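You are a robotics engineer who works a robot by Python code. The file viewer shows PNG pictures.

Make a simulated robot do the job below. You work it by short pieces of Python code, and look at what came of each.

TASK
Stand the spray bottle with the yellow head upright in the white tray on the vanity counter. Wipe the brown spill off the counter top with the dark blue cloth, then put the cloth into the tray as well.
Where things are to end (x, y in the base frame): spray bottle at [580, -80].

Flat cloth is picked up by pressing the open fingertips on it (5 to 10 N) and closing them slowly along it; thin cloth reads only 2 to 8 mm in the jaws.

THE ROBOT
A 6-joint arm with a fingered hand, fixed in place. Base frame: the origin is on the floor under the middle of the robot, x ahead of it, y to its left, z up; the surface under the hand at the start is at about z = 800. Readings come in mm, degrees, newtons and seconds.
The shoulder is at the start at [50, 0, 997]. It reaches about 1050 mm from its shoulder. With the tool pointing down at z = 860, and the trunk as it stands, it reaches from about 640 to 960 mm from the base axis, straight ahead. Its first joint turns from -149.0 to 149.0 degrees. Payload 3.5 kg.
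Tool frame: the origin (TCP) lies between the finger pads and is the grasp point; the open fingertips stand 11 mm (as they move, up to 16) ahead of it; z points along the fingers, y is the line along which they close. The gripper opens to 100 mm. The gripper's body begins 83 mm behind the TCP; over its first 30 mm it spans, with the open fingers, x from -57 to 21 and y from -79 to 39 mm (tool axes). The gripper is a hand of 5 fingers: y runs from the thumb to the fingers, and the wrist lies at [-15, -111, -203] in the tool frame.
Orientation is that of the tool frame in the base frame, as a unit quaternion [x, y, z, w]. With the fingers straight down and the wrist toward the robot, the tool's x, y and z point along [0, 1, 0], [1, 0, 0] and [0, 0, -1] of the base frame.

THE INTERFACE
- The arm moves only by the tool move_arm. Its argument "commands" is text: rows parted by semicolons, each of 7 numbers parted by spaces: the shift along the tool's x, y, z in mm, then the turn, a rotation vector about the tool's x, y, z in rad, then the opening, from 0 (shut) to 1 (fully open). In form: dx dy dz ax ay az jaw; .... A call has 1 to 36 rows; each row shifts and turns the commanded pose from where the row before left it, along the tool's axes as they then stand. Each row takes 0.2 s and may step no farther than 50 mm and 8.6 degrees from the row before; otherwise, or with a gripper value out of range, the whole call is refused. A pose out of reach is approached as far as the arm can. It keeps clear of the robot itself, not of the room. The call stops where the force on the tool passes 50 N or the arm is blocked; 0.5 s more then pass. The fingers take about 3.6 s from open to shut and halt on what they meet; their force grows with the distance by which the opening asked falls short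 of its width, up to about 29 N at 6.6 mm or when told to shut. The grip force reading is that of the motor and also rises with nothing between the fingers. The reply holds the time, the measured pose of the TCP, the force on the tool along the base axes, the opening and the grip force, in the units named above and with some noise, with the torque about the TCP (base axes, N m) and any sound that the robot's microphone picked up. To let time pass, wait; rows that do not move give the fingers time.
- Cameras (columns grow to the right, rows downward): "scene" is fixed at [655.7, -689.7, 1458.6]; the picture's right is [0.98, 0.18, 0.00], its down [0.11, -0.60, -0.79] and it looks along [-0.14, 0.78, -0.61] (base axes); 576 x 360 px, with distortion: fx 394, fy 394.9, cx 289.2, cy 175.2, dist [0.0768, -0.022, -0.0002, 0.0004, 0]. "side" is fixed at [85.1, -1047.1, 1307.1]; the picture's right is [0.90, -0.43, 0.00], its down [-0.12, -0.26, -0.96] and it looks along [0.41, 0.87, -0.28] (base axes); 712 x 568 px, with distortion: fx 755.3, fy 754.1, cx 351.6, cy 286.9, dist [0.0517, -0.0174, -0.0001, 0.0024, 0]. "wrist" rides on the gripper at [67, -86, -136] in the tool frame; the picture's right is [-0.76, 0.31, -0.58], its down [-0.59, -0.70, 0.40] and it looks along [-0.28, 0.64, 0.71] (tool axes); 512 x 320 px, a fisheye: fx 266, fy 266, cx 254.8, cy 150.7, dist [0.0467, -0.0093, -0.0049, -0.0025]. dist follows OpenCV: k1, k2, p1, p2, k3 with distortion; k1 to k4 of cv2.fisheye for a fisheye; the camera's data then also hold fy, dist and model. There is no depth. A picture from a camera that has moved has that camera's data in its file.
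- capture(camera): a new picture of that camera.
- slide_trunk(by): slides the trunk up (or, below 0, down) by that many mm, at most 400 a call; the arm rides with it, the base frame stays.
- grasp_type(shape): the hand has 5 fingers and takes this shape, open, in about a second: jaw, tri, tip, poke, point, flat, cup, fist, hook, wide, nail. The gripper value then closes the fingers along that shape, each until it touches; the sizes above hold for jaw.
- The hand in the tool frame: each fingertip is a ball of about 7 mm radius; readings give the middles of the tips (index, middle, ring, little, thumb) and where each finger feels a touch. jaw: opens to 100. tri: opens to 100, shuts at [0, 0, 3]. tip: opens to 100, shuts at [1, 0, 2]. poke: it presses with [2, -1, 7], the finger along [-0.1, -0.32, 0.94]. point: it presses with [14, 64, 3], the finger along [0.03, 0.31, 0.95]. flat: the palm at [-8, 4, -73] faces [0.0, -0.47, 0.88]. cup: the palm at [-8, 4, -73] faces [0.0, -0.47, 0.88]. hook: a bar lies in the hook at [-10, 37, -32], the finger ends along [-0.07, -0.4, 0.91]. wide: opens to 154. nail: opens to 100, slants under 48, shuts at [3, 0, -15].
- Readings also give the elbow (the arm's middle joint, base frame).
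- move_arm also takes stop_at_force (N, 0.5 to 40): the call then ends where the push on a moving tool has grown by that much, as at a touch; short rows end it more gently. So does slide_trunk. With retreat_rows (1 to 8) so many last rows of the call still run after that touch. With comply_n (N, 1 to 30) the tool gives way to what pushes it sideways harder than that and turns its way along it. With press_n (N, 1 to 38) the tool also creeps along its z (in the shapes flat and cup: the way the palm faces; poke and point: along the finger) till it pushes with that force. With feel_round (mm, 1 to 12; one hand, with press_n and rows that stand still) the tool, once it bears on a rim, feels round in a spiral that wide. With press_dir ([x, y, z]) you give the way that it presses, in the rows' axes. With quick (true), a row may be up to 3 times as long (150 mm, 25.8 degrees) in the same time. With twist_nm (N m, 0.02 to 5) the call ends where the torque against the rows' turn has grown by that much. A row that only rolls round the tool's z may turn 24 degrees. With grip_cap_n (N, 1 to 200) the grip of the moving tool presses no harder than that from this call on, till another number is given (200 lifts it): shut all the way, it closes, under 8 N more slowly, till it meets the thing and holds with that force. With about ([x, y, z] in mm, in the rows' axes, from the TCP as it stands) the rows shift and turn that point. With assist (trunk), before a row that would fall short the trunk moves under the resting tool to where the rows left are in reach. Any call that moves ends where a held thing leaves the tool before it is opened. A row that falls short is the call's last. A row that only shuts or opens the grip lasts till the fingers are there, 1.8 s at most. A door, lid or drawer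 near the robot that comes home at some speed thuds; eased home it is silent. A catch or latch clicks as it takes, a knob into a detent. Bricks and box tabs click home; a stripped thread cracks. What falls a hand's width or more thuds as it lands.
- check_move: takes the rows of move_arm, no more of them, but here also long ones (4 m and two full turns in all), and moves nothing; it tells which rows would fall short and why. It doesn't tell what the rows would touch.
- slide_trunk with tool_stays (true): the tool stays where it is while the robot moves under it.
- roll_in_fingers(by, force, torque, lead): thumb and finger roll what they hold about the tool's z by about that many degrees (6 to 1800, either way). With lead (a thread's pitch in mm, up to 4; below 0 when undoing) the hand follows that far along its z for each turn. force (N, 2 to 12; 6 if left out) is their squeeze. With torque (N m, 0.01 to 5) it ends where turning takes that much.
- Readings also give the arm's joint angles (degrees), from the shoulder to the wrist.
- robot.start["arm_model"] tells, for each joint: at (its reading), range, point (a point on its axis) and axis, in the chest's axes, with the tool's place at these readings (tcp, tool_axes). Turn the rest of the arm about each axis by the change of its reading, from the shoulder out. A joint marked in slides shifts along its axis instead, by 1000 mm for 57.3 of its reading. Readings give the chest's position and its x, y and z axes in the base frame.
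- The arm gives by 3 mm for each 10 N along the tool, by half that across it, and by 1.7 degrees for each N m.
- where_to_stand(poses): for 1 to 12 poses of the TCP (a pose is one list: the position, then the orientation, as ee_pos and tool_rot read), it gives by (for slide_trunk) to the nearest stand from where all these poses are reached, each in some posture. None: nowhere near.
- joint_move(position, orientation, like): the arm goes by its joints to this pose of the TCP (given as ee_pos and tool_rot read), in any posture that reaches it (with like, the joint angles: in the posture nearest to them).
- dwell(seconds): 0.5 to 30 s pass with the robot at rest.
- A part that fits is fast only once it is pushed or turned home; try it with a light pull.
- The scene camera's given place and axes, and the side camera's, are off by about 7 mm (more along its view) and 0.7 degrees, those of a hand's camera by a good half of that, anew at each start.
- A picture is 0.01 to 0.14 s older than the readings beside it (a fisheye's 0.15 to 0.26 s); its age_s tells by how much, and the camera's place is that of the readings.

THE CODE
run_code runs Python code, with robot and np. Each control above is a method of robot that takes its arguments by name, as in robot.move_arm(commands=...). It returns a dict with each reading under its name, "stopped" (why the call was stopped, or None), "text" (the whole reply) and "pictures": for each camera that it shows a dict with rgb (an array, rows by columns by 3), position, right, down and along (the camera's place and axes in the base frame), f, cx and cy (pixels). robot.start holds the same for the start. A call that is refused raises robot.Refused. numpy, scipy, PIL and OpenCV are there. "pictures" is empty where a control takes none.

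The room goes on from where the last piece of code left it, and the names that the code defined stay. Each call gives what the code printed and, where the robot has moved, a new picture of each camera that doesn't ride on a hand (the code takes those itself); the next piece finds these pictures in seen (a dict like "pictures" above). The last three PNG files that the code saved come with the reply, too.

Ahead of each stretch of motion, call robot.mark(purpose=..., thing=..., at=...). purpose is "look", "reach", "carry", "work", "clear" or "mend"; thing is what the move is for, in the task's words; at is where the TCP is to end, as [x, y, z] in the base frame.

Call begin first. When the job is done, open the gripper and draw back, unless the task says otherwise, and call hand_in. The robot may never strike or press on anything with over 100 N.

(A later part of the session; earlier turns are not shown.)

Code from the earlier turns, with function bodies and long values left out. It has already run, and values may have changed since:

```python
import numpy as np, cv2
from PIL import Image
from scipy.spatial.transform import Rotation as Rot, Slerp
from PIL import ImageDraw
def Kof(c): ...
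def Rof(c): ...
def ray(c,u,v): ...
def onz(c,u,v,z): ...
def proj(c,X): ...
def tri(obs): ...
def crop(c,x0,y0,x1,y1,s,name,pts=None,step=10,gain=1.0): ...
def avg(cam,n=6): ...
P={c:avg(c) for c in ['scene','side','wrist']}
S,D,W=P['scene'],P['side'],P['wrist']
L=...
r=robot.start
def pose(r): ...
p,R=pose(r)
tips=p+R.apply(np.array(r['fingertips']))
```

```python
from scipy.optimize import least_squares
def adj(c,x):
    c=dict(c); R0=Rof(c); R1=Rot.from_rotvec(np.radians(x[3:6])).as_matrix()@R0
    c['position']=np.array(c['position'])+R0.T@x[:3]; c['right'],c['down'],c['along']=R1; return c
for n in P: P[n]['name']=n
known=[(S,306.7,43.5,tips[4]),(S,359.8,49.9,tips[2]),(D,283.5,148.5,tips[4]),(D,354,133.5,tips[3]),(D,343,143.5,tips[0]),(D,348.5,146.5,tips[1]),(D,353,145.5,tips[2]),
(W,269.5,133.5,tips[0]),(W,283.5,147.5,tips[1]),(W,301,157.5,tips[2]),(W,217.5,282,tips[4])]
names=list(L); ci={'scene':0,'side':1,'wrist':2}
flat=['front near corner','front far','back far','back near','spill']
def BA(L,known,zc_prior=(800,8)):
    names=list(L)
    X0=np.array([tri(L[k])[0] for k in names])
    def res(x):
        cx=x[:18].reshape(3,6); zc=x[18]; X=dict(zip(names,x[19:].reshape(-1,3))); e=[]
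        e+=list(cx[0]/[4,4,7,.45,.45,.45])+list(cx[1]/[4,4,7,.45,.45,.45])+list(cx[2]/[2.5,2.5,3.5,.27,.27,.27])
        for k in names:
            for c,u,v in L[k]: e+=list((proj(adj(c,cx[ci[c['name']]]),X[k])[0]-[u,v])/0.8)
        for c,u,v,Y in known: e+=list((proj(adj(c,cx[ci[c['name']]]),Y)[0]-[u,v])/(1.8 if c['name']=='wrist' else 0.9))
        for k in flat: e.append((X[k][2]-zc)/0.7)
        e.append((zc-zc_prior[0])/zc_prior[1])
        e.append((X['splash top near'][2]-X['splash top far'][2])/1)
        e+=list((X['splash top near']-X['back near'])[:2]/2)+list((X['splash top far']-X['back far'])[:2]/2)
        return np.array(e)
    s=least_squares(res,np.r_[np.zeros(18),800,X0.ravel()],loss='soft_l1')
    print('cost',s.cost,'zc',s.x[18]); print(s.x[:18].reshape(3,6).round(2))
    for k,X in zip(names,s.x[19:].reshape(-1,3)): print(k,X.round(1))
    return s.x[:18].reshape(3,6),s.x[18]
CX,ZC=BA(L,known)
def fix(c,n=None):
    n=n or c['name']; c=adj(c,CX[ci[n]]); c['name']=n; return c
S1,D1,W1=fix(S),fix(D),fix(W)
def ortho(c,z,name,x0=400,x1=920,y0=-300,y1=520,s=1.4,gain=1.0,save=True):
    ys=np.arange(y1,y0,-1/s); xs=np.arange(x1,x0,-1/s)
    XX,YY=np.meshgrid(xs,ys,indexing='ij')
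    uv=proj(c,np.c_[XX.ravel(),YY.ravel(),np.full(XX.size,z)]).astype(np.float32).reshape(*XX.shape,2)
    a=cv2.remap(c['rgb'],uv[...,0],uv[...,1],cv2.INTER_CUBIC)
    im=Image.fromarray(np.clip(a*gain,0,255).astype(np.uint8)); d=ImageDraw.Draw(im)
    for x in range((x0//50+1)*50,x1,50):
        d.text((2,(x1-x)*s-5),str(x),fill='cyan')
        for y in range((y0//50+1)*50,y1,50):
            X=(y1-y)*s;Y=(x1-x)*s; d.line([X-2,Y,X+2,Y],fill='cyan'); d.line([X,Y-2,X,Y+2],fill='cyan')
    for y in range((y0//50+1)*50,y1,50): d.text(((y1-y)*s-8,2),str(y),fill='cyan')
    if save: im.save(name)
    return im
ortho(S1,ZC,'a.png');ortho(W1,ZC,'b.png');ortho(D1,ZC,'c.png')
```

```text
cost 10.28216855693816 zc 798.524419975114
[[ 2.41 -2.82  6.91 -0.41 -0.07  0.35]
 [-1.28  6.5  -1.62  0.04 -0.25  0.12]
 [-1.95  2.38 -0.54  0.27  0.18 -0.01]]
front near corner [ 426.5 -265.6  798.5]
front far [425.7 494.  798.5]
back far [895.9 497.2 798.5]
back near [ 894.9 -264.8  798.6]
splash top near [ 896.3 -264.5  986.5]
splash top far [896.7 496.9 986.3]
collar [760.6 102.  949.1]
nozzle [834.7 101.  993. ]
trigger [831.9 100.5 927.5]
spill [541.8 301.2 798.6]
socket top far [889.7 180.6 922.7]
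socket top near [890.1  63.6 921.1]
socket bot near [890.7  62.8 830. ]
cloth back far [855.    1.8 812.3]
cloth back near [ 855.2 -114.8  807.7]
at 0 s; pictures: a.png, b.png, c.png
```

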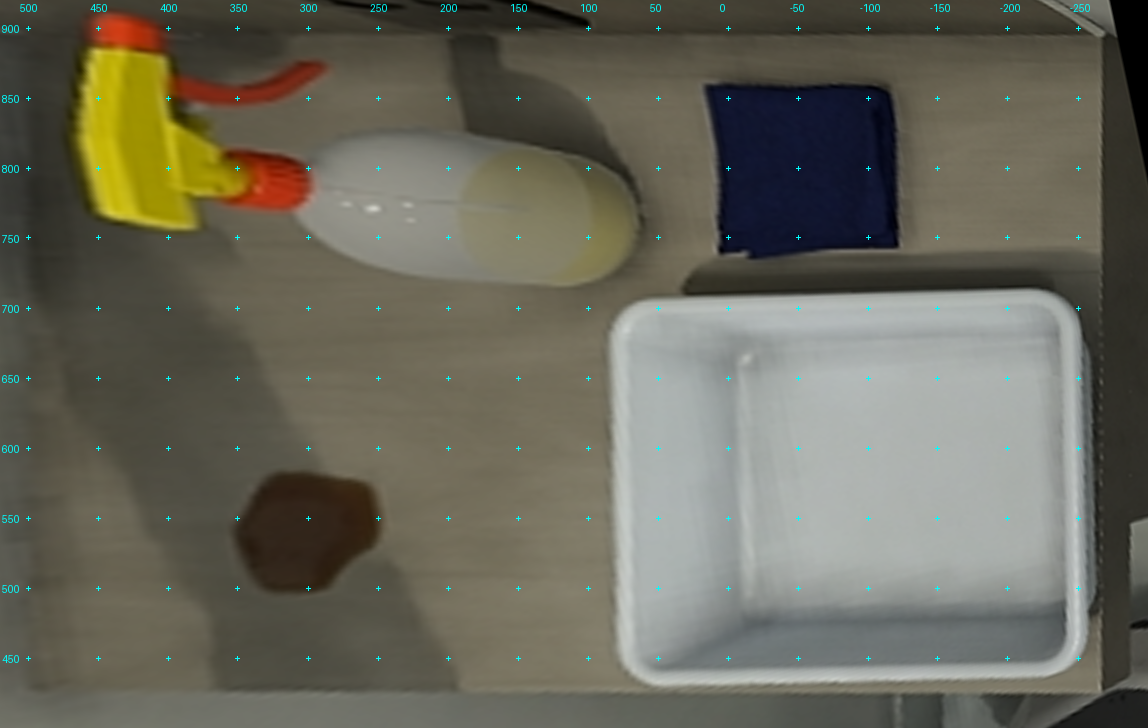

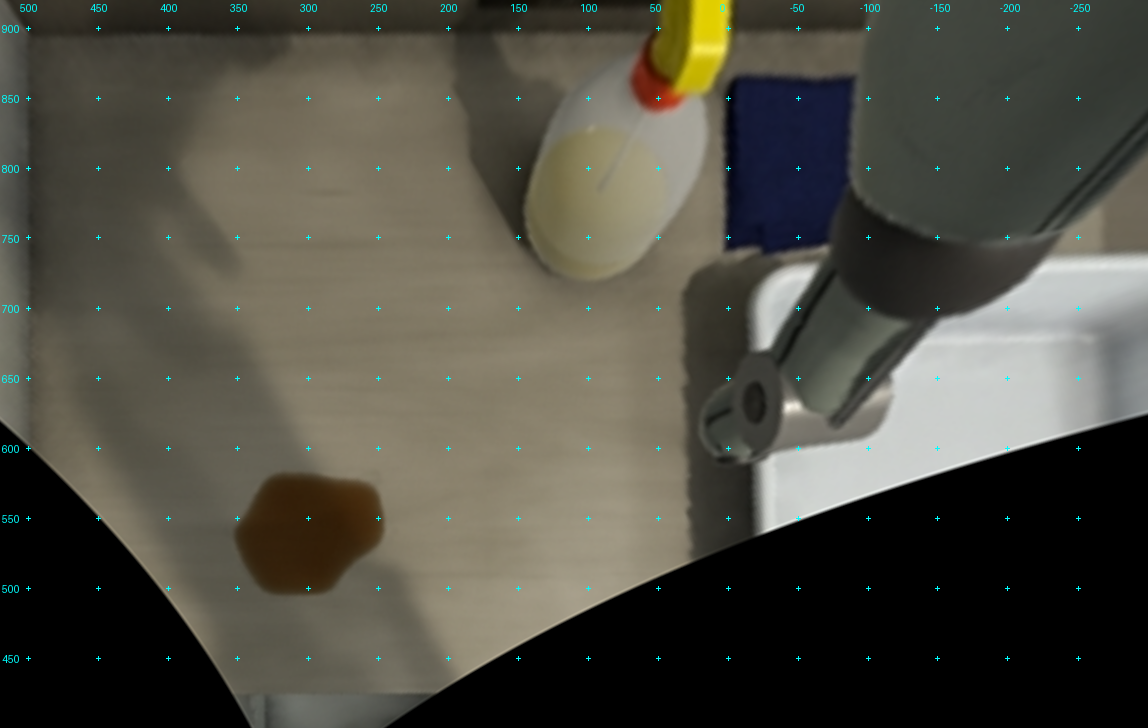

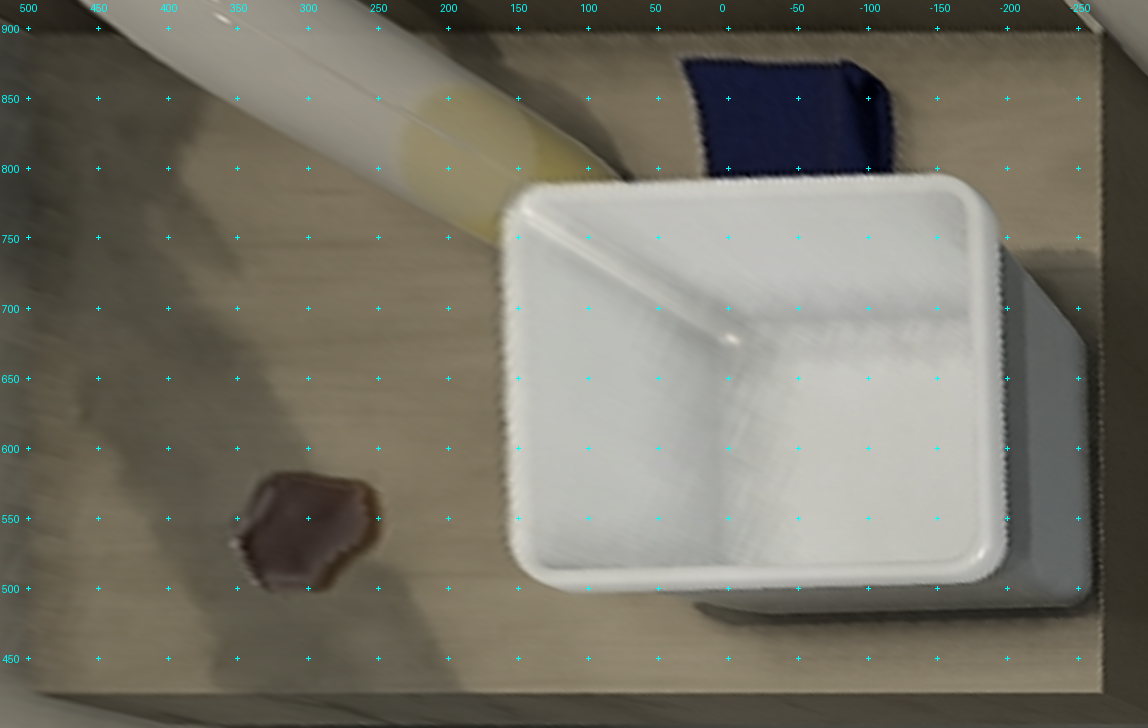

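```python
ims=[ortho(c,860,'',x0=420,x1=760,y0=-320,y1=60,s=1.6,save=False) for c in (S1,D1)]
o=Image.new('RGB',(ims[0].width*2,ims[0].height));o.paste(ims[0],(0,0));o.paste(ims[1],(ims[0].width,0));o.save('a.png')
# profile from side camera
B=np.array([760.6,102.])
def at_plane(c,u,v,B):
    o,d=ray(c,u,v); n=np.r_[B-o[:2],0];n/=np.linalg.norm(n); t=(np.r_[B,0]-o)@n/(d@n); X=o+t*d
    return round(float((X[:2]-B)@np.array([n[1],-n[0]])),1),round(float(X[2]),1)
for (u1,u2,v) in [(388,437.7,330),(388,438.5,315),(388.3,438.5,300),(390,436.5,290),(396.5,431,280),(406.5,421.5,271.5),(405.5,422.6,269.5),(405.5,422.6,259),(408,420.5,255),(398,443,251),(401,443,239),(417,440,234)]:
    print(at_plane(D1,u1,v,B),at_plane(D1,u2,v,B))
th=np.linspace(0,2*np.pi,40)
def ring(B,r,z): return np.c_[B[0]+r*np.cos(th),B[1]+r*np.sin(th),np.full(40,z)]
pts=np.vstack([ring(B,46,z) for z in (810,840,885)]+[ring(B,15.5,z) for z in (940,958)])
crop(S1,350,120,470,230,6,'b.png',pts);crop(W1,170,120,300,250,5,'c.png',pts)
# other obstacles
print('cord bottom',tri([(S1,350,73),(D1,281,215.5),(W1,17,96)]))
def onx(c,u,v,x):
    o,d=ray(c,u,v); return o+d*(x-o[0])/d[0]
def ony(c,u,v,y):
    o,d=ray(c,u,v); return o+d*(y-o[1])/d[1]
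print('mirror',onx(D1,413,31,880),onx(D1,586,18,880))
print('dryer',ony(D1,240,70,450),ony(D1,343,30,420),ony(D1,265,125,450))
```

```text
(-45.6, 820.1) (46.8, 823.3)
(-46.1, 849.8) (47.2, 852.8)
(-46.1, 879.1) (46.2, 882.0)
(-43.3, 898.6) (41.9, 901.1)
(-31.7, 918.2) (31.2, 919.9)
(-13.8, 934.9) (13.5, 935.6)
(-15.7, 938.6) (15.4, 939.4)
(-16.2, 958.4) (14.8, 959.2)
(-11.8, 966.0) (10.8, 966.6)
(-30.1, 973.1) (50.9, 975.0)
(-25.2, 995.5) (50.0, 997.2)
(3.3, 1005.4) (44.3, 1006.3)
cord bottom (array([624.7, 424.7, 991.9]), [7.6, 1.1, 7.2])
mirror [ 880.          337.36350718 1359.52673405] [ 880.         -153.17515191 1359.85728741]
dryer [ 554.77306381  450.         1284.83068219] [ 764.8075747   420.         1362.22334615] [ 603.18575475  450.         1177.40901995]
at 0 s; pictures: a.png, b.png, c.png
```

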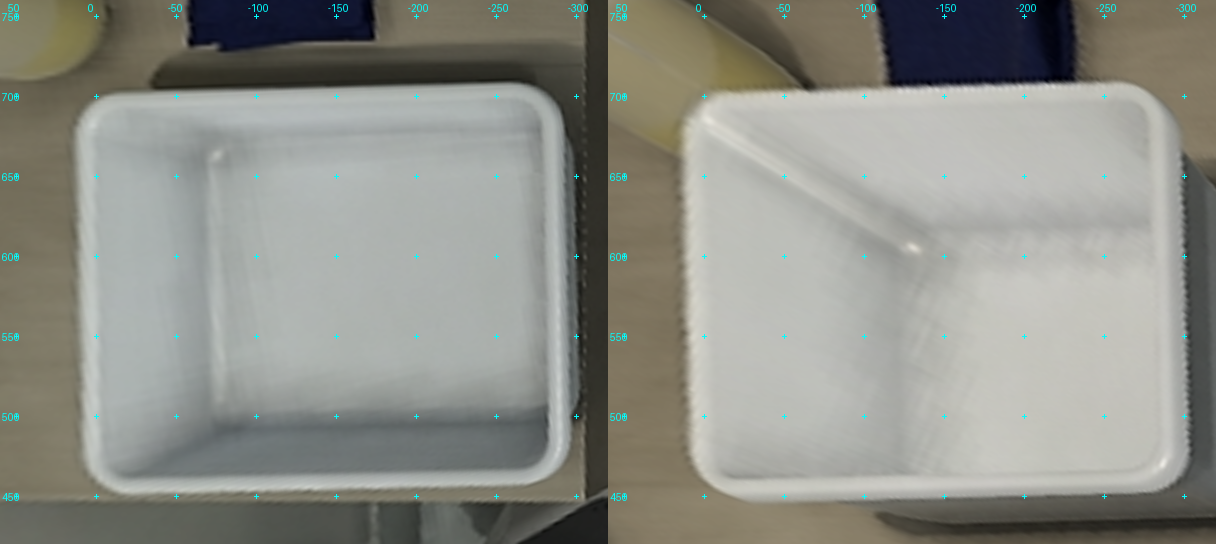

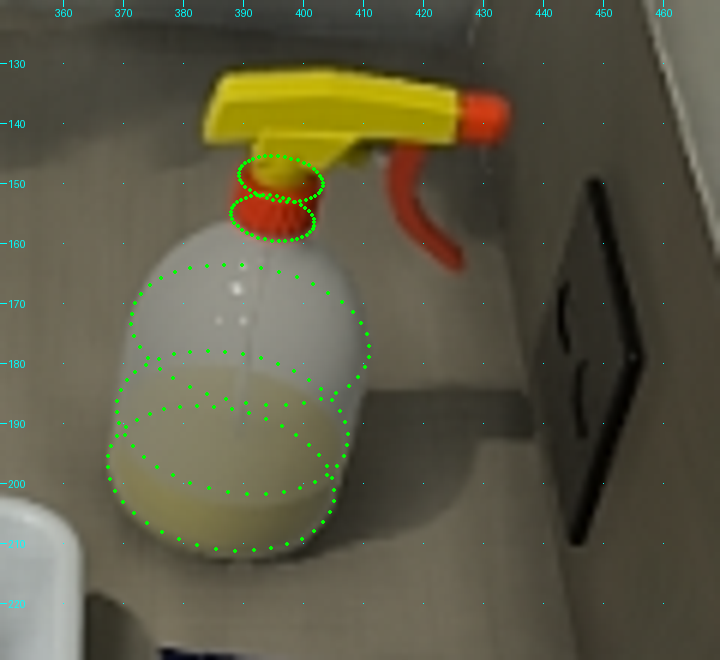

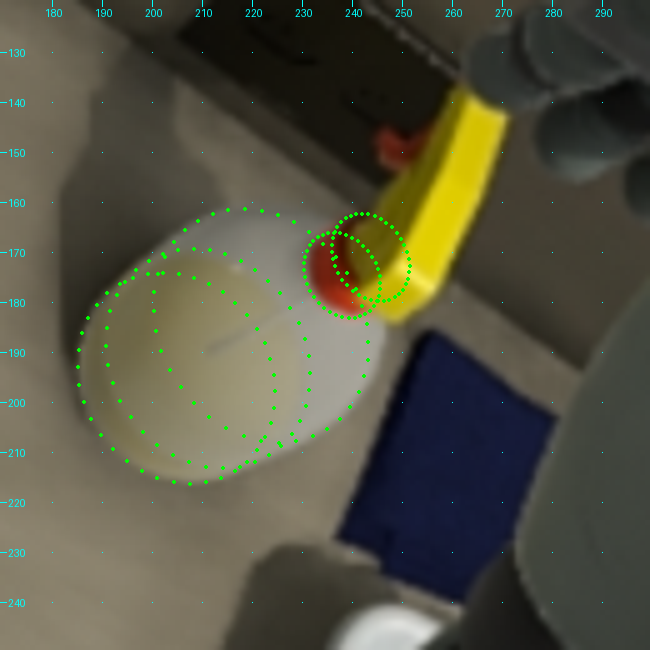

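```python
for uv in [(384,143),(425,143),(387,137),(403,136),(425,137.5)]: print('S side face',ony(S1,*uv,92).round(1))
for uv in [(402,252.5),(443,242.5),(404.5,242),(420,237.5),(443,236)]: print('D side face',ony(D1,*uv,92).round(1))
print('W rear bottom',onz(W1,241,179,979).round(1),onz(W1,249,184,979).round(1),'rear top',onz(W1,249,172,997).round(1),onz(W1,256.5,177.5,997).round(1),'front top',onz(W1,263.5,139,1001).round(1),onz(W1,271,143,1001).round(1))
AM=robot.start['arm_model']
def fk(q,zt):
    Rm=np.eye(3);t=np.zeros(3);pts=[]
    for i in range(7):
        a=np.array(AM['axis'][i]);p0=np.array(AM['point'][i]);dq=q[i]-AM['at'][i]
        if AM['slides'][i]: t=t+Rm@a*dq*1000/57.3
        elif np.linalg.norm(a)>0:
            Ri=Rot.from_rotvec(a/np.linalg.norm(a)*np.radians(dq)).as_matrix(); t=t+Rm@(p0-Ri@p0); Rm=Rm@Ri
        pts.append(Rm@p0+t+[0,1.2,zt])
    return Rm@np.array(AM['tcp'])+t+[0,1.2,zt],Rm@np.array(AM['tool_axes']).T,np.array(pts)
def Ryaw(a): return Rot.from_euler('z',a,degrees=True)*Rot.from_matrix(np.array([[0,1,0],[1,0,0],[0,0,-1.]]).T)
def ik(p,R,zt,q0=None):
    def res(q):
        x,M,_=fk(q,zt); return np.r_[x-p,200*(Rot.from_matrix(M)*R.inv()).as_rotvec(),q[2]]
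    return least_squares(res,q0 if q0 is not None else AM['at']).x
for nm,p_,a in [('start',[596,168,1164],0),('bottle',[764,102,993],-90),('lift',[764,102,1090],-90),('over',[583,-80,1090],-90),('place',[583,-80,996],-90),('cloth',[798,-57,810],-85),('cloth up',[780,0,1050],-85),('mid',[700,180,1050],0),('w1',[500,210,812],90),('w2',[590,390,812],90),('w0',[540,210,1000],90),('drop',[580,-200,830],90),('dropup',[580,-200,1100],90),('drop',[580,-200,830],45)]:
    q=ik(np.array(p_),Ryaw(a),1196); print(nm,q.round(1),fk(q,1196)[2][[3,5]].round(0).tolist())
crop(D1,200,0,380,170,6,'a.png',[W1['position']],gain=1.3)
crop(D1,440,335,540,390,11,'b.png',gain=2.5)
```

```text
S side face [730.5  92.  977.5]
S side face [816.   92.  987.7]
S side face [734.6  92.  993.6]
S side face [ 767.6   92.  1000. ]
S side face [ 813.1   92.  1001.4]
D side face [728.8  92.  976.6]
D side face [813.9  92.  986.5]
D side face [733.3  92.  995.4]
D side face [ 765.    92.  1000.5]
D side face [813.3  92.  998.7]
W rear bottom [729.5 109.  979. ] [730.6  93.4 979. ] rear top [735.8 108.8 997. ] [735.8  94.  997. ] front top [ 805.2  109.6 1001. ] [ 808.9   94.2 1001. ]
start [-19.4 110.3  -0.    0.7 -11.9 -75.2  18.7] [[396.0, 122.0, 1332.0], [485.0, 153.0, 1367.0]]
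bottle [ -16.9   89.9    0.    14.4  -35.8 -100.1  103.7] [[653.0, 184.0, 1196.0], [749.0, 213.0, 1196.0]]
lift [ -17.    97.5    0.    14.8  -36.9 -106.2   99.1] [[654.0, 184.0, 1280.0], [749.0, 213.0, 1293.0]]
over [  -3.4  100.5    0.     2.8  -37.7 -100.5   86.3] [[470.0, 25.0, 1275.0], [568.0, 31.0, 1293.0]]
place [ -3.4  90.3   0.    2.3 -37.  -92.3  92.6] [[468.0, 25.0, 1198.0], [568.0, 31.0, 1199.0]]
cloth [ -4.1  75.8  -0.   15.4 -38.  -78.2  98. ] [[677.0, 46.0, 1037.0], [773.0, 53.0, 1013.0]]
cloth up [ -8.8  94.5  -0.   13.5 -37.2 -95.9  90.3] [[657.0, 94.0, 1245.0], [755.0, 110.0, 1253.0]]
mid [-17.   95.7   0.    5.  -11.7 -60.5  19.5] [[494.0, 136.0, 1243.0], [589.0, 165.0, 1253.0]]
w1 [-11.9  69.1  -0.    1.7  39.9 -66.4 -93.7] [[424.0, 79.0, 1051.0], [515.0, 99.0, 1015.0]]
w2 [-26.6  73.7  -0.    9.6  37.9 -61.1 -78.5] [[519.0, 236.0, 1043.0], [605.0, 279.0, 1015.0]]
w0 [-11.   90.7  -0.    2.   36.4 -84.  -80.7] [[457.0, 80.0, 1202.0], [555.0, 99.0, 1203.0]]
drop [  29.7   75.4   -0.     9.7   31.6  -95.  -122.5] [[511.0, -263.0, 1058.0], [595.0, -311.0, 1033.0]]
dropup [  29.7   99.6   -0.     9.    35.3 -115.3 -108.7] [[509.0, -262.0, 1286.0], [595.0, -311.0, 1303.0]]
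drop [ 32.1  73.3  -0.    5.1  38.9 -69.  -90.1] [[431.0, -238.0, 1062.0], [512.0, -289.0, 1033.0]]
at 0 s; pictures: a.png, b.png
```

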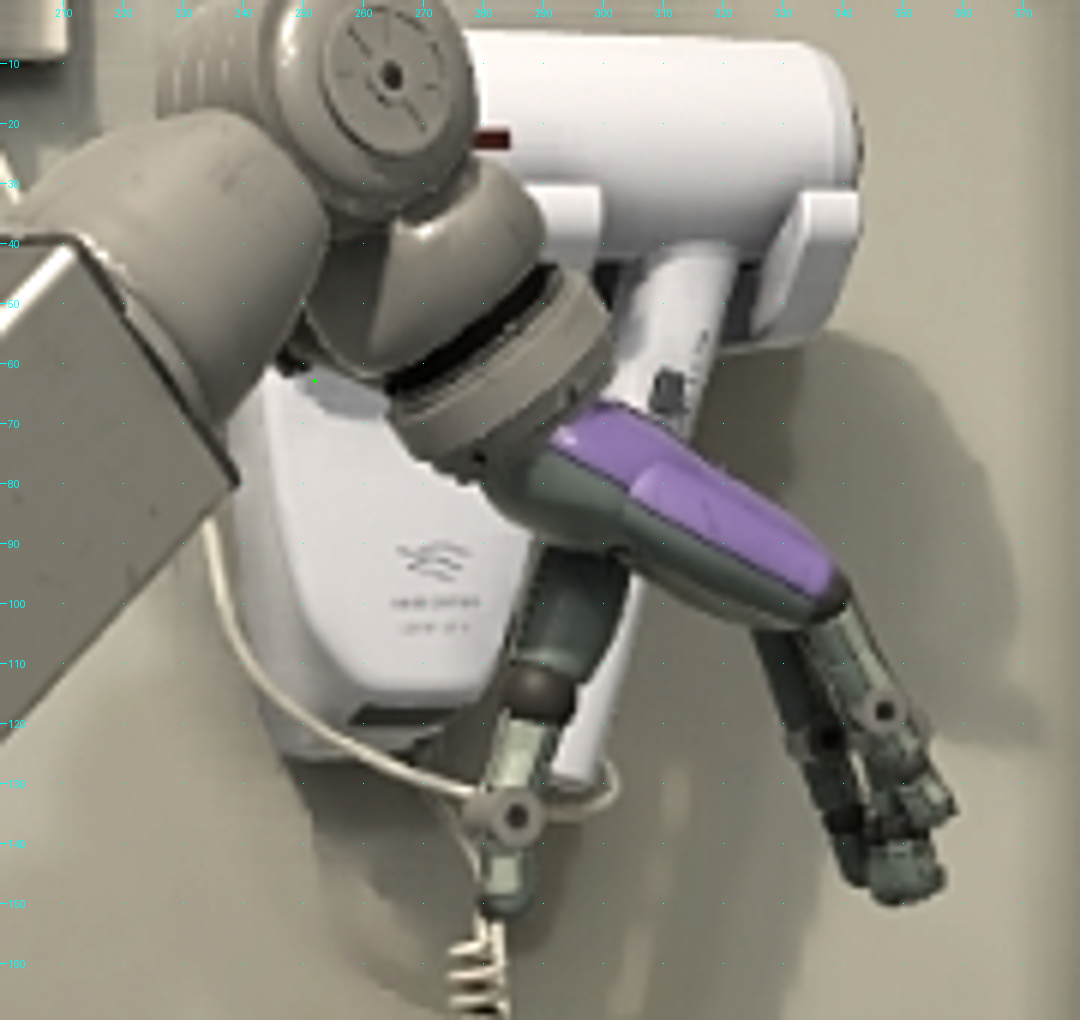

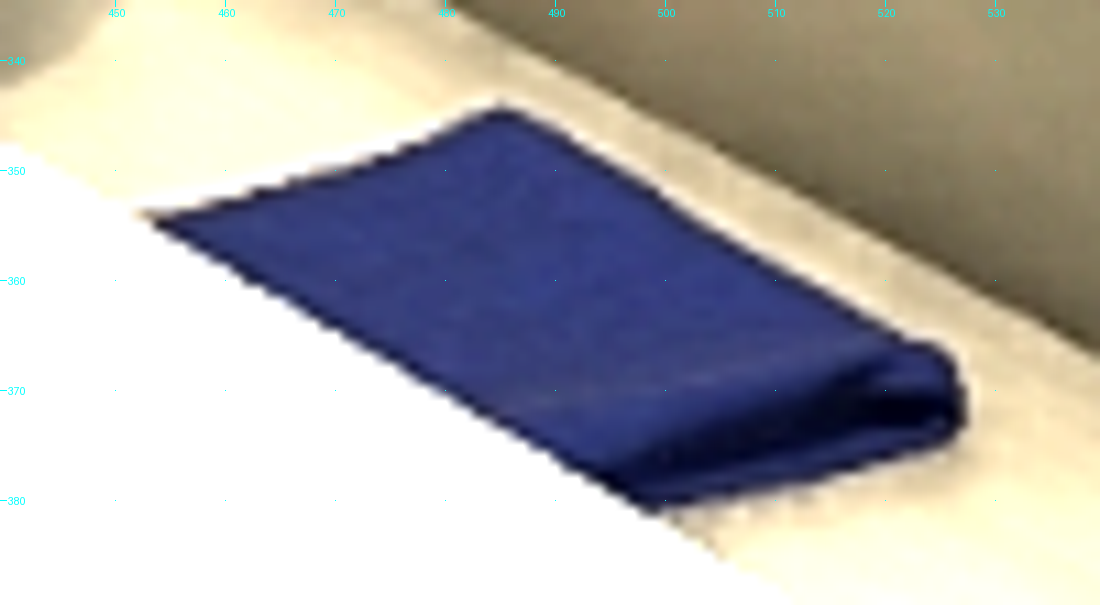

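```python
last=robot.start
def show(r):
    global last; last=r
    print(r['text']); print('stopped:',r['stopped'])
def rows_from(p0,R0,seq):
    out=[]
    for p,R,j in seq:
        d=R0.inv().apply(p-p0); a=(R0.inv()*R).as_rotvec()
        out.append('%.2f %.2f %.2f %.5f %.5f %.5f %.3f'%(*d,*a,j)); p0,R0=p,R
    return '; '.join(out)
def path(p0,R0,j0,wps,v=36,w=7.5,blend=40,ramp=3,vend=None):
    # wps: list of (pos,R,jaw); rounded corners, eased start and end
    Ps=np.array([p0]+[q[0] for q in wps],float); Rs=Rot.concatenate([R0]+[q[1] for q in wps]); Js=np.array([j0]+[q[2] for q in wps])
    seg=[max(np.linalg.norm(Ps[i+1]-Ps[i]),np.degrees((Rs[i].inv()*Rs[i+1]).magnitude())/w*v,1e-3) for i in range(len(wps))]
    s=np.r_[0,np.cumsum(seg)]; sl=Slerp(s,Rs)
    def lin(t): return np.array([np.interp(t,s,Ps[:,k]) for k in range(3)])
    def pos(t):
        for i in range(1,len(s)-1):
            b=min(blend,seg[i-1]/2,seg[i]/2)
            if abs(t-s[i])<b:
                u=(t-s[i]+b)/(2*b); return (1-u)**2*lin(s[i]-b)+2*u*(1-u)*Ps[i]+u*u*lin(s[i]+b)
        return lin(t)
    n=1
    while True:
        k=np.arange(n); wt=np.minimum(1,np.minimum((k+1)/(ramp+1),(n-k)/(ramp+1)))
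        if wt.sum()*v>=s[-1]: break
        n+=1
    ts=np.minimum(np.cumsum(wt)/wt.sum()*s[-1],s[-1])
    return [(pos(t),sl(t),float(np.interp(t,s,Js))) for t in ts]
JAW=1.0
def go(wps,check=False,kw={},**k):
    global JAW
    p0,R0=pose(last); seq=path(p0,R0,JAW,[(np.array(a,float),b,c) for a,b,c in wps],**k); rows=rows_from(p0,R0,seq)
    print(len(seq),'rows')
    if check: print(robot.check_move(commands=rows)['text']); return seq
    r=robot.move_arm(commands=rows,**kw); JAW=seq[-1][2]; show(r); return r
robot.mark(purpose='reach',thing='spray bottle with the yellow head',at=[765,101.5,992])
show(robot.slide_trunk(by=200,tool_stays=True))
_=go([([750,106,1075],Ryaw(-86),0.6),([765,101.5,1035],Ryaw(-90),0.55)],check=True)
```

```text
clock: 3.5
ee_pos: [596.5, 168.7, 1163.4]
tool_rot: [0.708, 0.707, -0.002, 0.0]
contact_force: [-0.5, 0.3, -0.4]
ft_torque: [0.03, 0.04, -0.02]
width: 100.1
grasp_force: 0.1
shape: jaw
fingertips: [[6.1, 54.9, -0.4], [-11.4, 56.7, 3.7], [-28.4, 57.4, 0.3], [-42.7, 52.4, -21.1], [0.4, -58.7, 3.0]]
joint angles: [-19.3, 110.2, 0.0, 0.6, -11.9, -75.1, 18.7]
elbow: [396.2, 120.7, 1332.4]
trunk travel left (down, up): [-692.0, 18.0]
chest position: [1.3, 0.9, 1197.3]
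chest axes: [[1.0, 0.0, -0.0005], [0.0, 1.0, -0.001], [0.0005, 0.001, 1.0]]
stopped: None
16 rows
every row is in reach
fingertips at the last pose, as now bent (base frame): [[771.0, 45.0, 1036.0], [754.0, 43.0, 1032.0], [737.0, 43.0, 1036.0], [722.0, 47.0, 1057.0], [765.0, 158.0, 1034.0]]
at 4 s; pictures: scene, side
```

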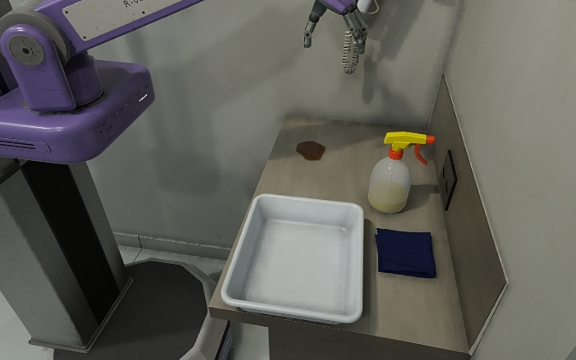

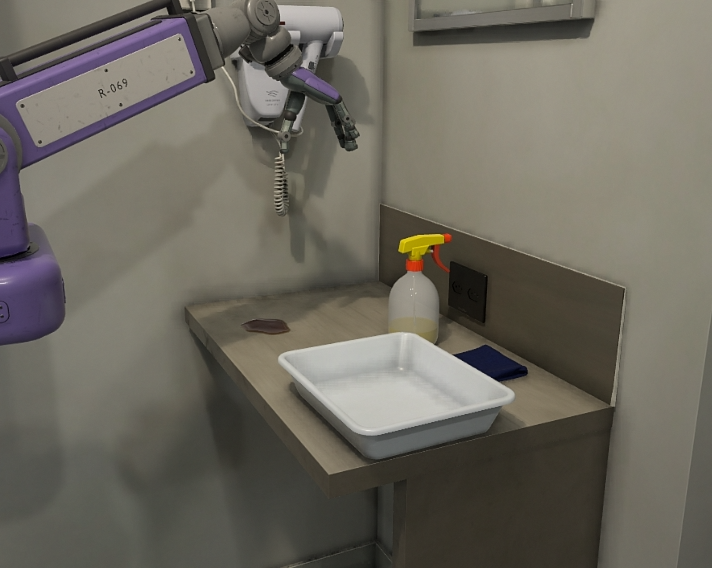

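```python
r=go([([750,106,1075],Ryaw(-86),0.6),([765,101.5,1035],Ryaw(-90),0.55)])
def snap(n=4):
    return [fix(avg(c,n),c) for c in ('scene','side','wrist')]
S2,D2,W2=snap()
def tipsW(r):
    p,R=pose(r); return p+R.apply(np.array(r['fingertips']))
head=np.array([[x,y,z] for y in (93,110) for x,z in [(730,977),(734,995),(766,1001),(813,1000),(814,987)]])
pts=np.vstack([tipsW(last),head,ring(B,15.5,958)])
crop(W2,0,0,512,320,2,'a.png',pts,step=40,gain=1.3)
crop(S2,350,60,470,180,7,'b.png',pts,gain=1.3)
crop(D2,360,160,480,280,7,'c.png',pts,gain=1.3)
```

```text
16 rows
clock: 7.9
ee_pos: [765.9, 100.7, 1036.7]
tool_rot: [1.0, 0.002, 0.003, 0.0]
contact_force: [-0.2, -0.6, 0.2]
ft_torque: [-0.01, 0.01, 0.03]
width: 54.4
grasp_force: 0.0
shape: jaw
fingertips: [[6.4, 33.7, 3.5], [-11.0, 36.1, 4.0], [-26.6, 35.6, 0.1], [-43.1, 36.2, -12.7], [-0.5, -35.1, 2.1]]
joint angles: [-16.8, 93.3, 0.0, 14.3, -36.2, -102.3, 101.6]
elbow: [651.9, 181.9, 1233.5]
joints allow a turn about the tool's z of: [20.0, -170.0]
trunk travel left (down, up): [-692.0, 18.0]
chest position: [0.9, 0.9, 1197.6]
chest axes: [[1.0, 0.0, -0.001], [0.0, 1.0, -0.0011], [0.001, 0.0011, 1.0]]
stopped: None
at 8 s; pictures: scene, side, a.png, b.png, c.png
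```

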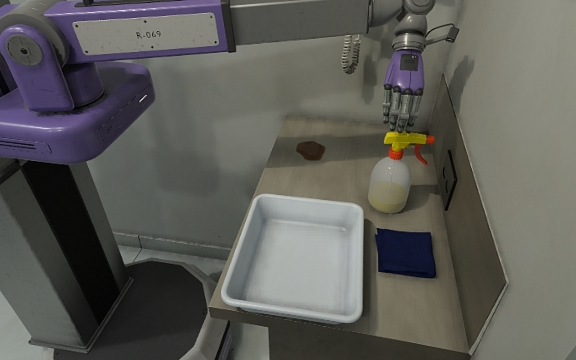

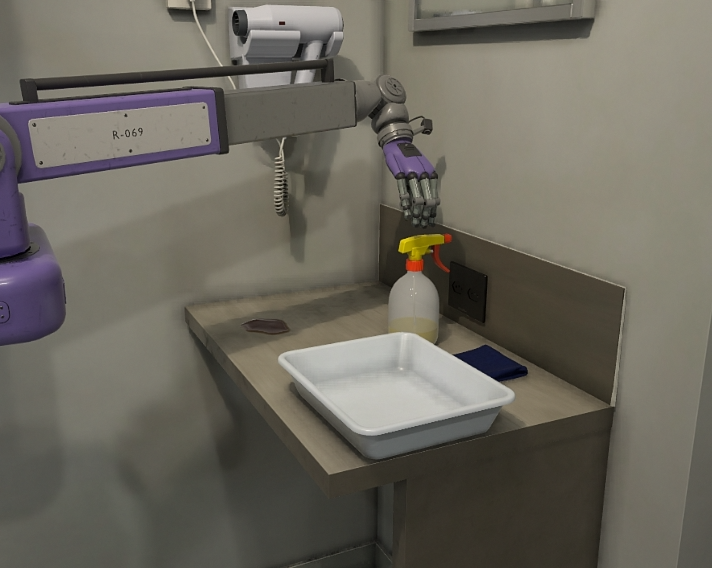

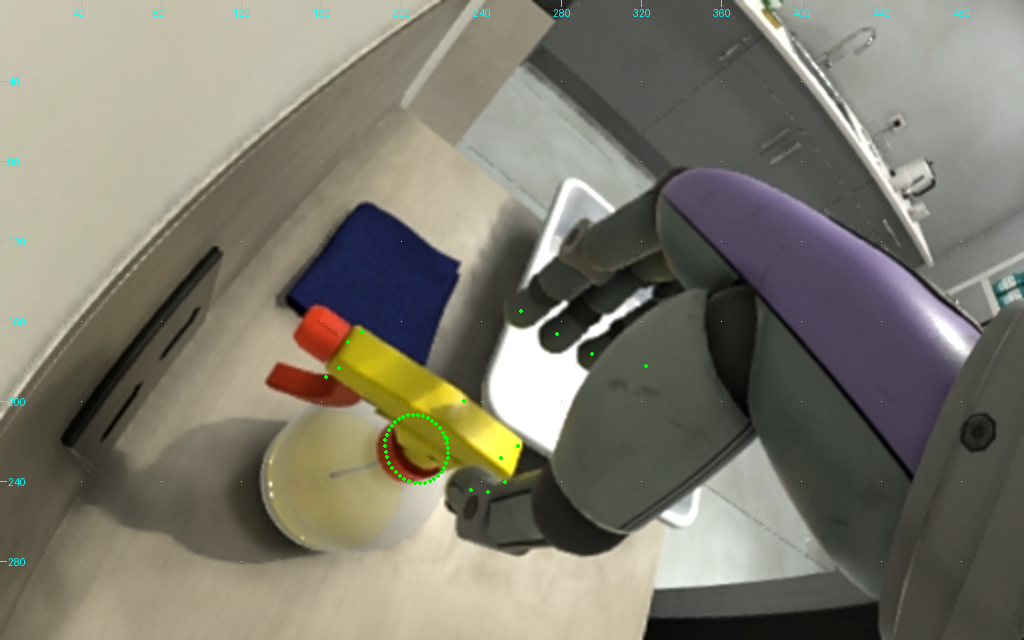

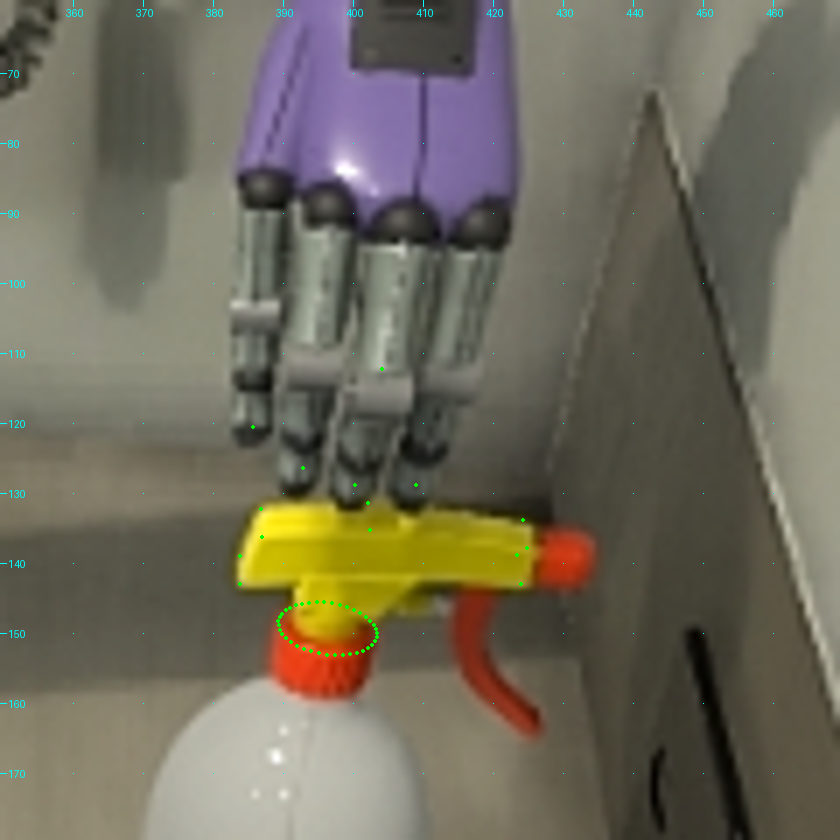

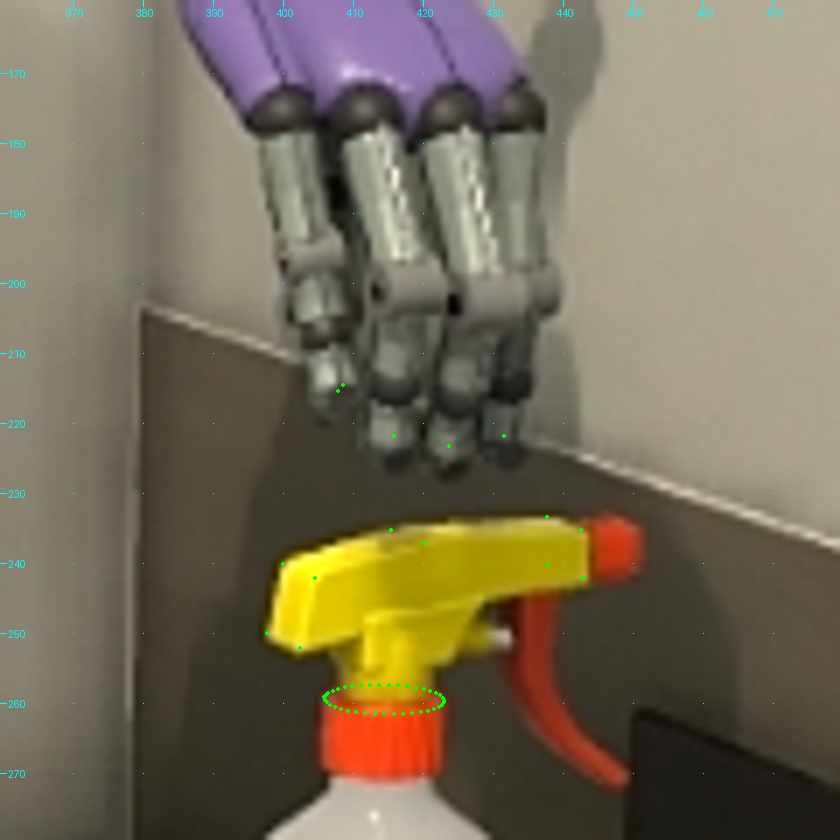

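```python
r=go([([765,101,991],Ryaw(-90),0.38)],v=14,ramp=2)
r=robot.move_arm(commands='0 0 0 0 0 0 0; 0 0 0 0 0 0 0; 0 0 0 0 0 0 0'); JAW=0; show(r)
S3,D3,W3=snap()
pts=np.vstack([tipsW(last),head,ring(B,15.5,958)])
crop(W3,0,0,512,320,2,'a.png',pts,step=40,gain=1.3)
crop(S3,350,100,470,220,7,'b.png',pts,gain=1.3)
crop(D3,360,200,480,320,7,'c.png',pts,gain=1.3)
```

```text
6 rows
clock: 9.7
ee_pos: [764.7, 101.6, 992.0]
tool_rot: [1.0, -0.002, -0.003, -0.002]
contact_force: [-0.6, -0.3, 0.1]
ft_torque: [-0.02, 0.01, -0.02]
width: 36.8
grasp_force: 0.0
shape: jaw
fingertips: [[5.9, 25.8, 4.2], [-11.2, 25.4, 3.6], [-27.1, 26.4, 0.4], [-42.2, 29.2, -12.2], [0.6, -26.2, 1.5]]
joint angles: [-16.7, 89.8, 0.0, 14.3, -35.3, -100.2, 103.7]
elbow: [653.8, 185.0, 1195.6]
joints allow a turn about the tool's z of: [30.0, -220.0]
trunk travel left (down, up): [-692.0, 18.0]
chest position: [0.9, 0.9, 1197.6]
chest axes: [[1.0, 0.0, -0.001], [0.0, 1.0, -0.0011], [0.001, 0.0011, 1.0]]
stopped: None
clock: 11.8
ee_pos: [763.2, 99.9, 992.8]
tool_rot: [1.0, -0.002, -0.002, -0.001]
contact_force: [1.8, -0.6, 3.6]
mean force: [0.04, -0.4, 1.5]
ft_torque: [0.01, 0.01, -0.06]
width: 11.9
grasp_force: 5.0
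shape: jaw
fingertips: [[6.3, 13.0, 3.2], [-9.8, 12.1, 3.8], [-28.3, 9.5, 0.2], [-43.3, 8.8, -12.0], [1.3, -16.6, 3.6]]
touch: [[5.7, 8.7, 5.9], [-9.5, 6.4, 6.8], [-26.9, 3.1, -0.4], -, [0.7, -11.6, 5.7]]
joint angles: [-16.7, 89.9, 0.0, 14.3, -35.6, -100.2, 103.7]
elbow: [651.8, 181.4, 1192.8]
joints allow a turn about the tool's z of: [30.0, -220.0]
trunk travel left (down, up): [-692.0, 18.0]
chest position: [0.7, 0.8, 1197.6]
chest axes: [[1.0, 0.0, -0.0008], [0.0, 1.0, -0.001], [0.0008, 0.001, 1.0]]
stopped: None
at 12 s; pictures: scene, side, a.png, b.png, c.png
```

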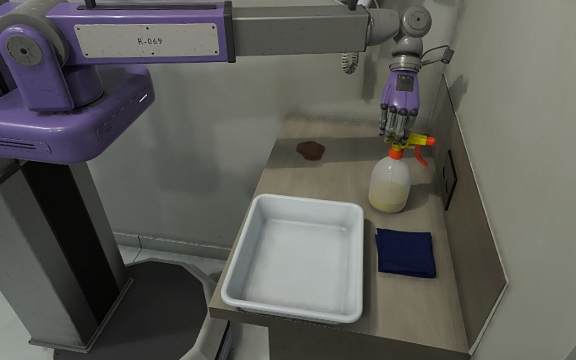

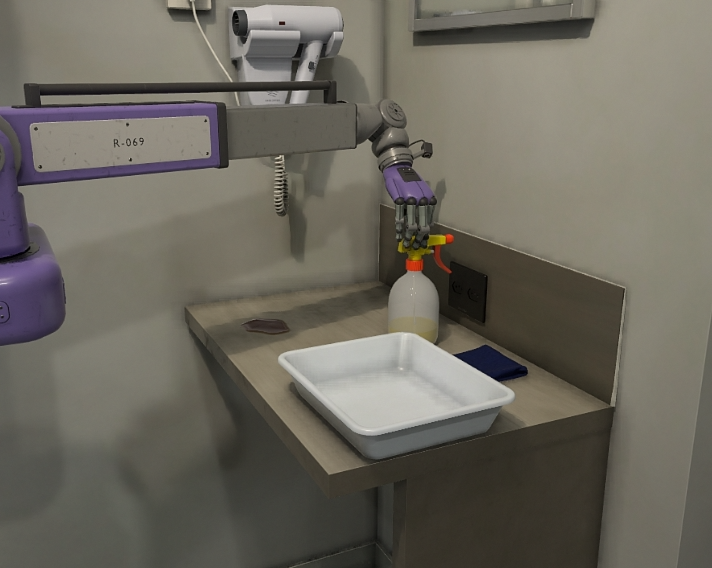

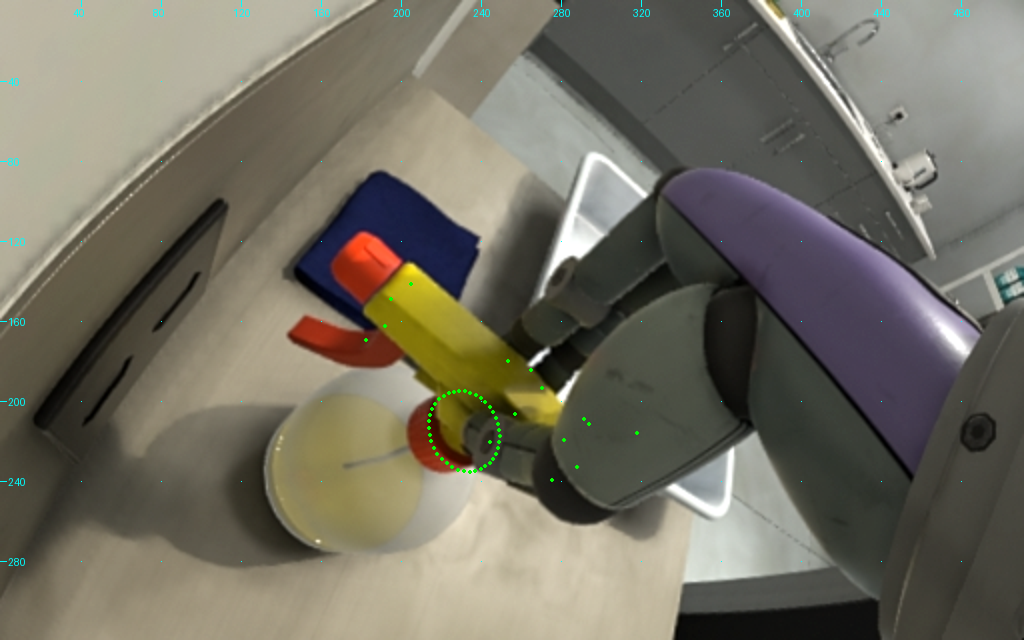

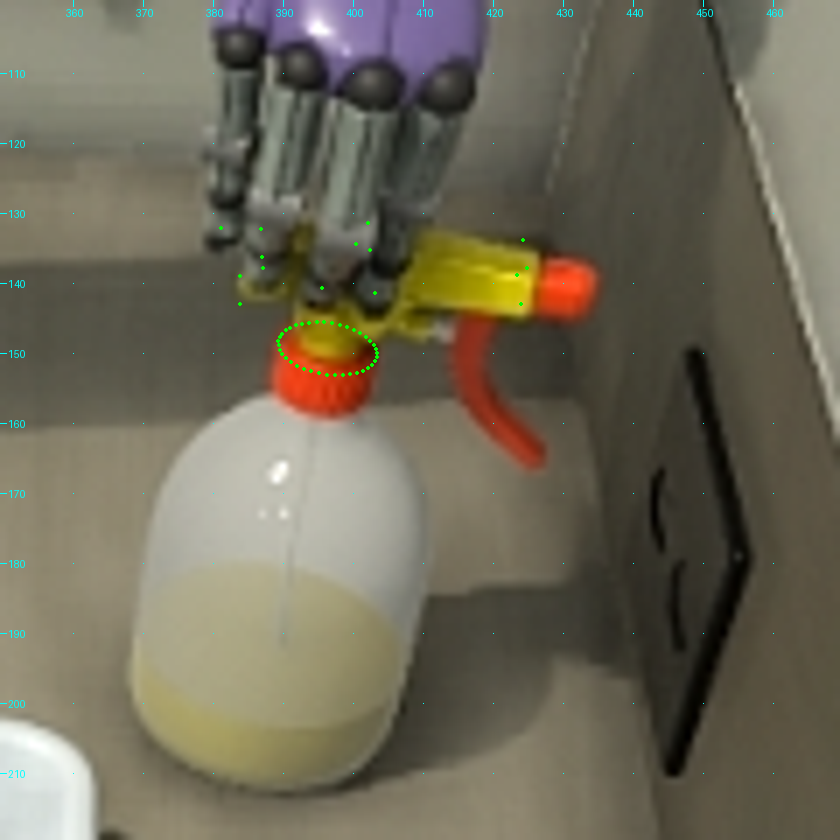

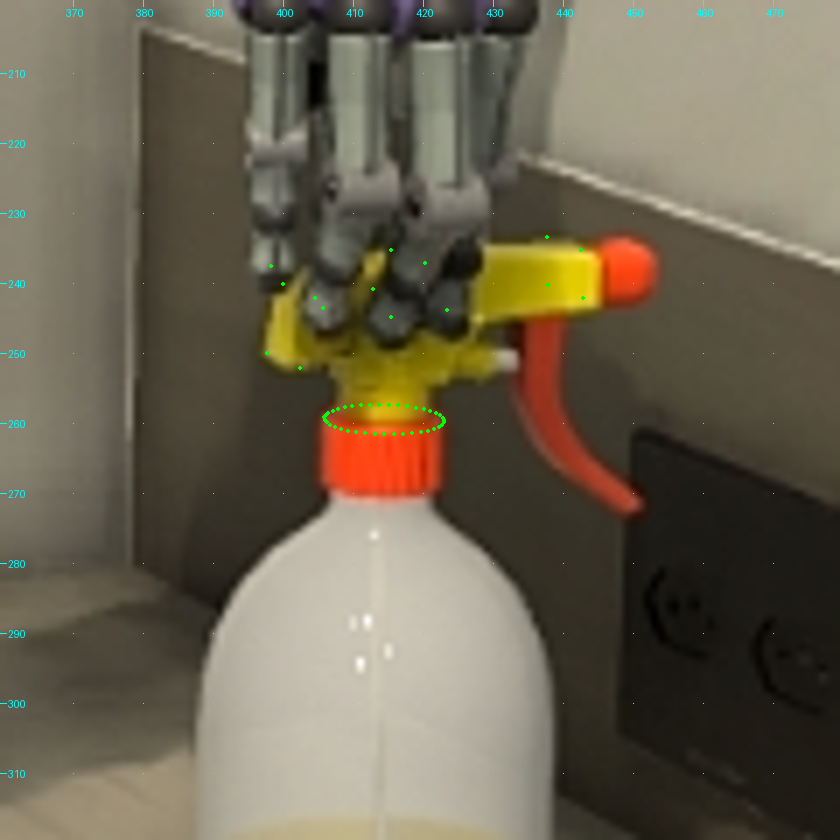

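```python
show(robot.dwell(seconds=0.6))
```

```text
clock: 12.4
ee_pos: [763.1, 99.9, 992.8]
tool_rot: [1.0, -0.002, -0.002, -0.001]
contact_force: [1.1, -1.1, 3.7]
mean force: [0.42, -0.71, 3.96]
ft_torque: [-0.01, 0.03, 0.0]
width: 12.4
grasp_force: 4.9
shape: jaw
fingertips: [[6.3, 13.0, 3.2], [-9.8, 12.1, 3.8], [-27.0, 9.8, 0.7], [-43.3, 8.8, -12.0], [1.3, -16.6, 3.6]]
touch: [[5.5, 9.0, 6.0], [-10.3, 6.9, 7.0], [-26.0, 2.7, 1.2], -, [1.5, -11.9, 5.4]]
joint angles: [-16.7, 89.9, 0.0, 14.3, -35.6, -100.2, 103.7]
elbow: [651.8, 181.4, 1192.8]
trunk travel left (down, up): [-692.0, 18.0]
chest position: [0.7, 0.8, 1197.6]
chest axes: [[1.0, 0.0, -0.0008], [0.0, 1.0, -0.001], [0.0008, 0.001, 1.0]]
stopped: None
at 12 s; pictures: scene, side
```

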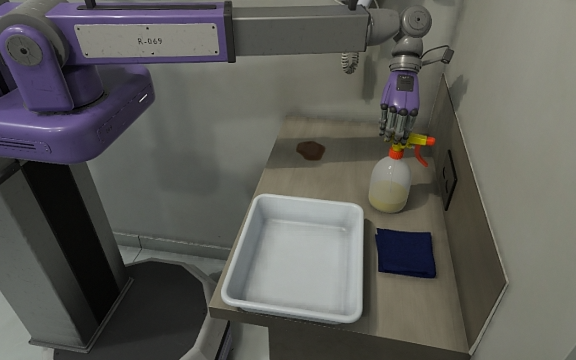

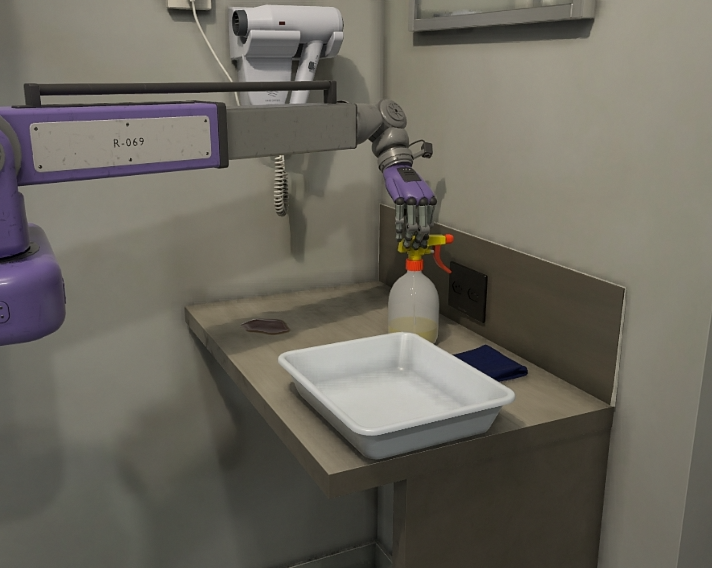

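```python
robot.mark(purpose='carry',thing='spray bottle with the yellow head',at=[583,-81,995])
r=go([([763.5,100.5,1008],Ryaw(-90),0)],v=5,ramp=2)
S4,D4,W4=snap()
pts=np.vstack([tipsW(last),head+[0,0,15],ring(B,15.5,973)])
crop(W4,0,0,512,320,2,'a.png',pts,step=40,gain=1.3)
crop(S4,350,100,470,220,7,'b.png',pts,gain=1.3)
crop(D4,360,200,480,350,6,'c.png',pts,gain=1.3)
```

```text
6 rows
clock: 14.1
ee_pos: [764.0, 100.9, 1005.9]
tool_rot: [1.0, 0.002, 0.0, -0.001]
contact_force: [-0.5, 0.6, -2.2]
ft_torque: [-0.01, -0.02, -0.01]
width: 11.0
grasp_force: 13.8
shape: jaw
fingertips: [[5.6, 12.7, 3.0], [-10.9, 11.0, 4.3], [-28.2, 8.8, 0.8], [-43.0, 7.2, -11.2], [0.4, -16.4, 3.3]]
touch: [[6.1, 7.2, 4.0], [-9.8, 5.9, 6.7], [-27.5, 3.8, 1.3], -, [-1.6, -11.4, 4.0]]
joint angles: [-16.8, 91.0, 0.0, 14.2, -35.8, -100.5, 102.9]
elbow: [650.9, 179.4, 1209.8]
joints allow a turn about the tool's z of: [20.0, -220.0]
trunk travel left (down, up): [-692.0, 18.0]
chest position: [1.2, 0.9, 1197.6]
chest axes: [[1.0, 0.0, -0.0013], [0.0, 1.0, -0.0011], [0.0013, 0.0011, 1.0]]
stopped: None
at 14 s; pictures: scene, side, a.png, b.png, c.png
```

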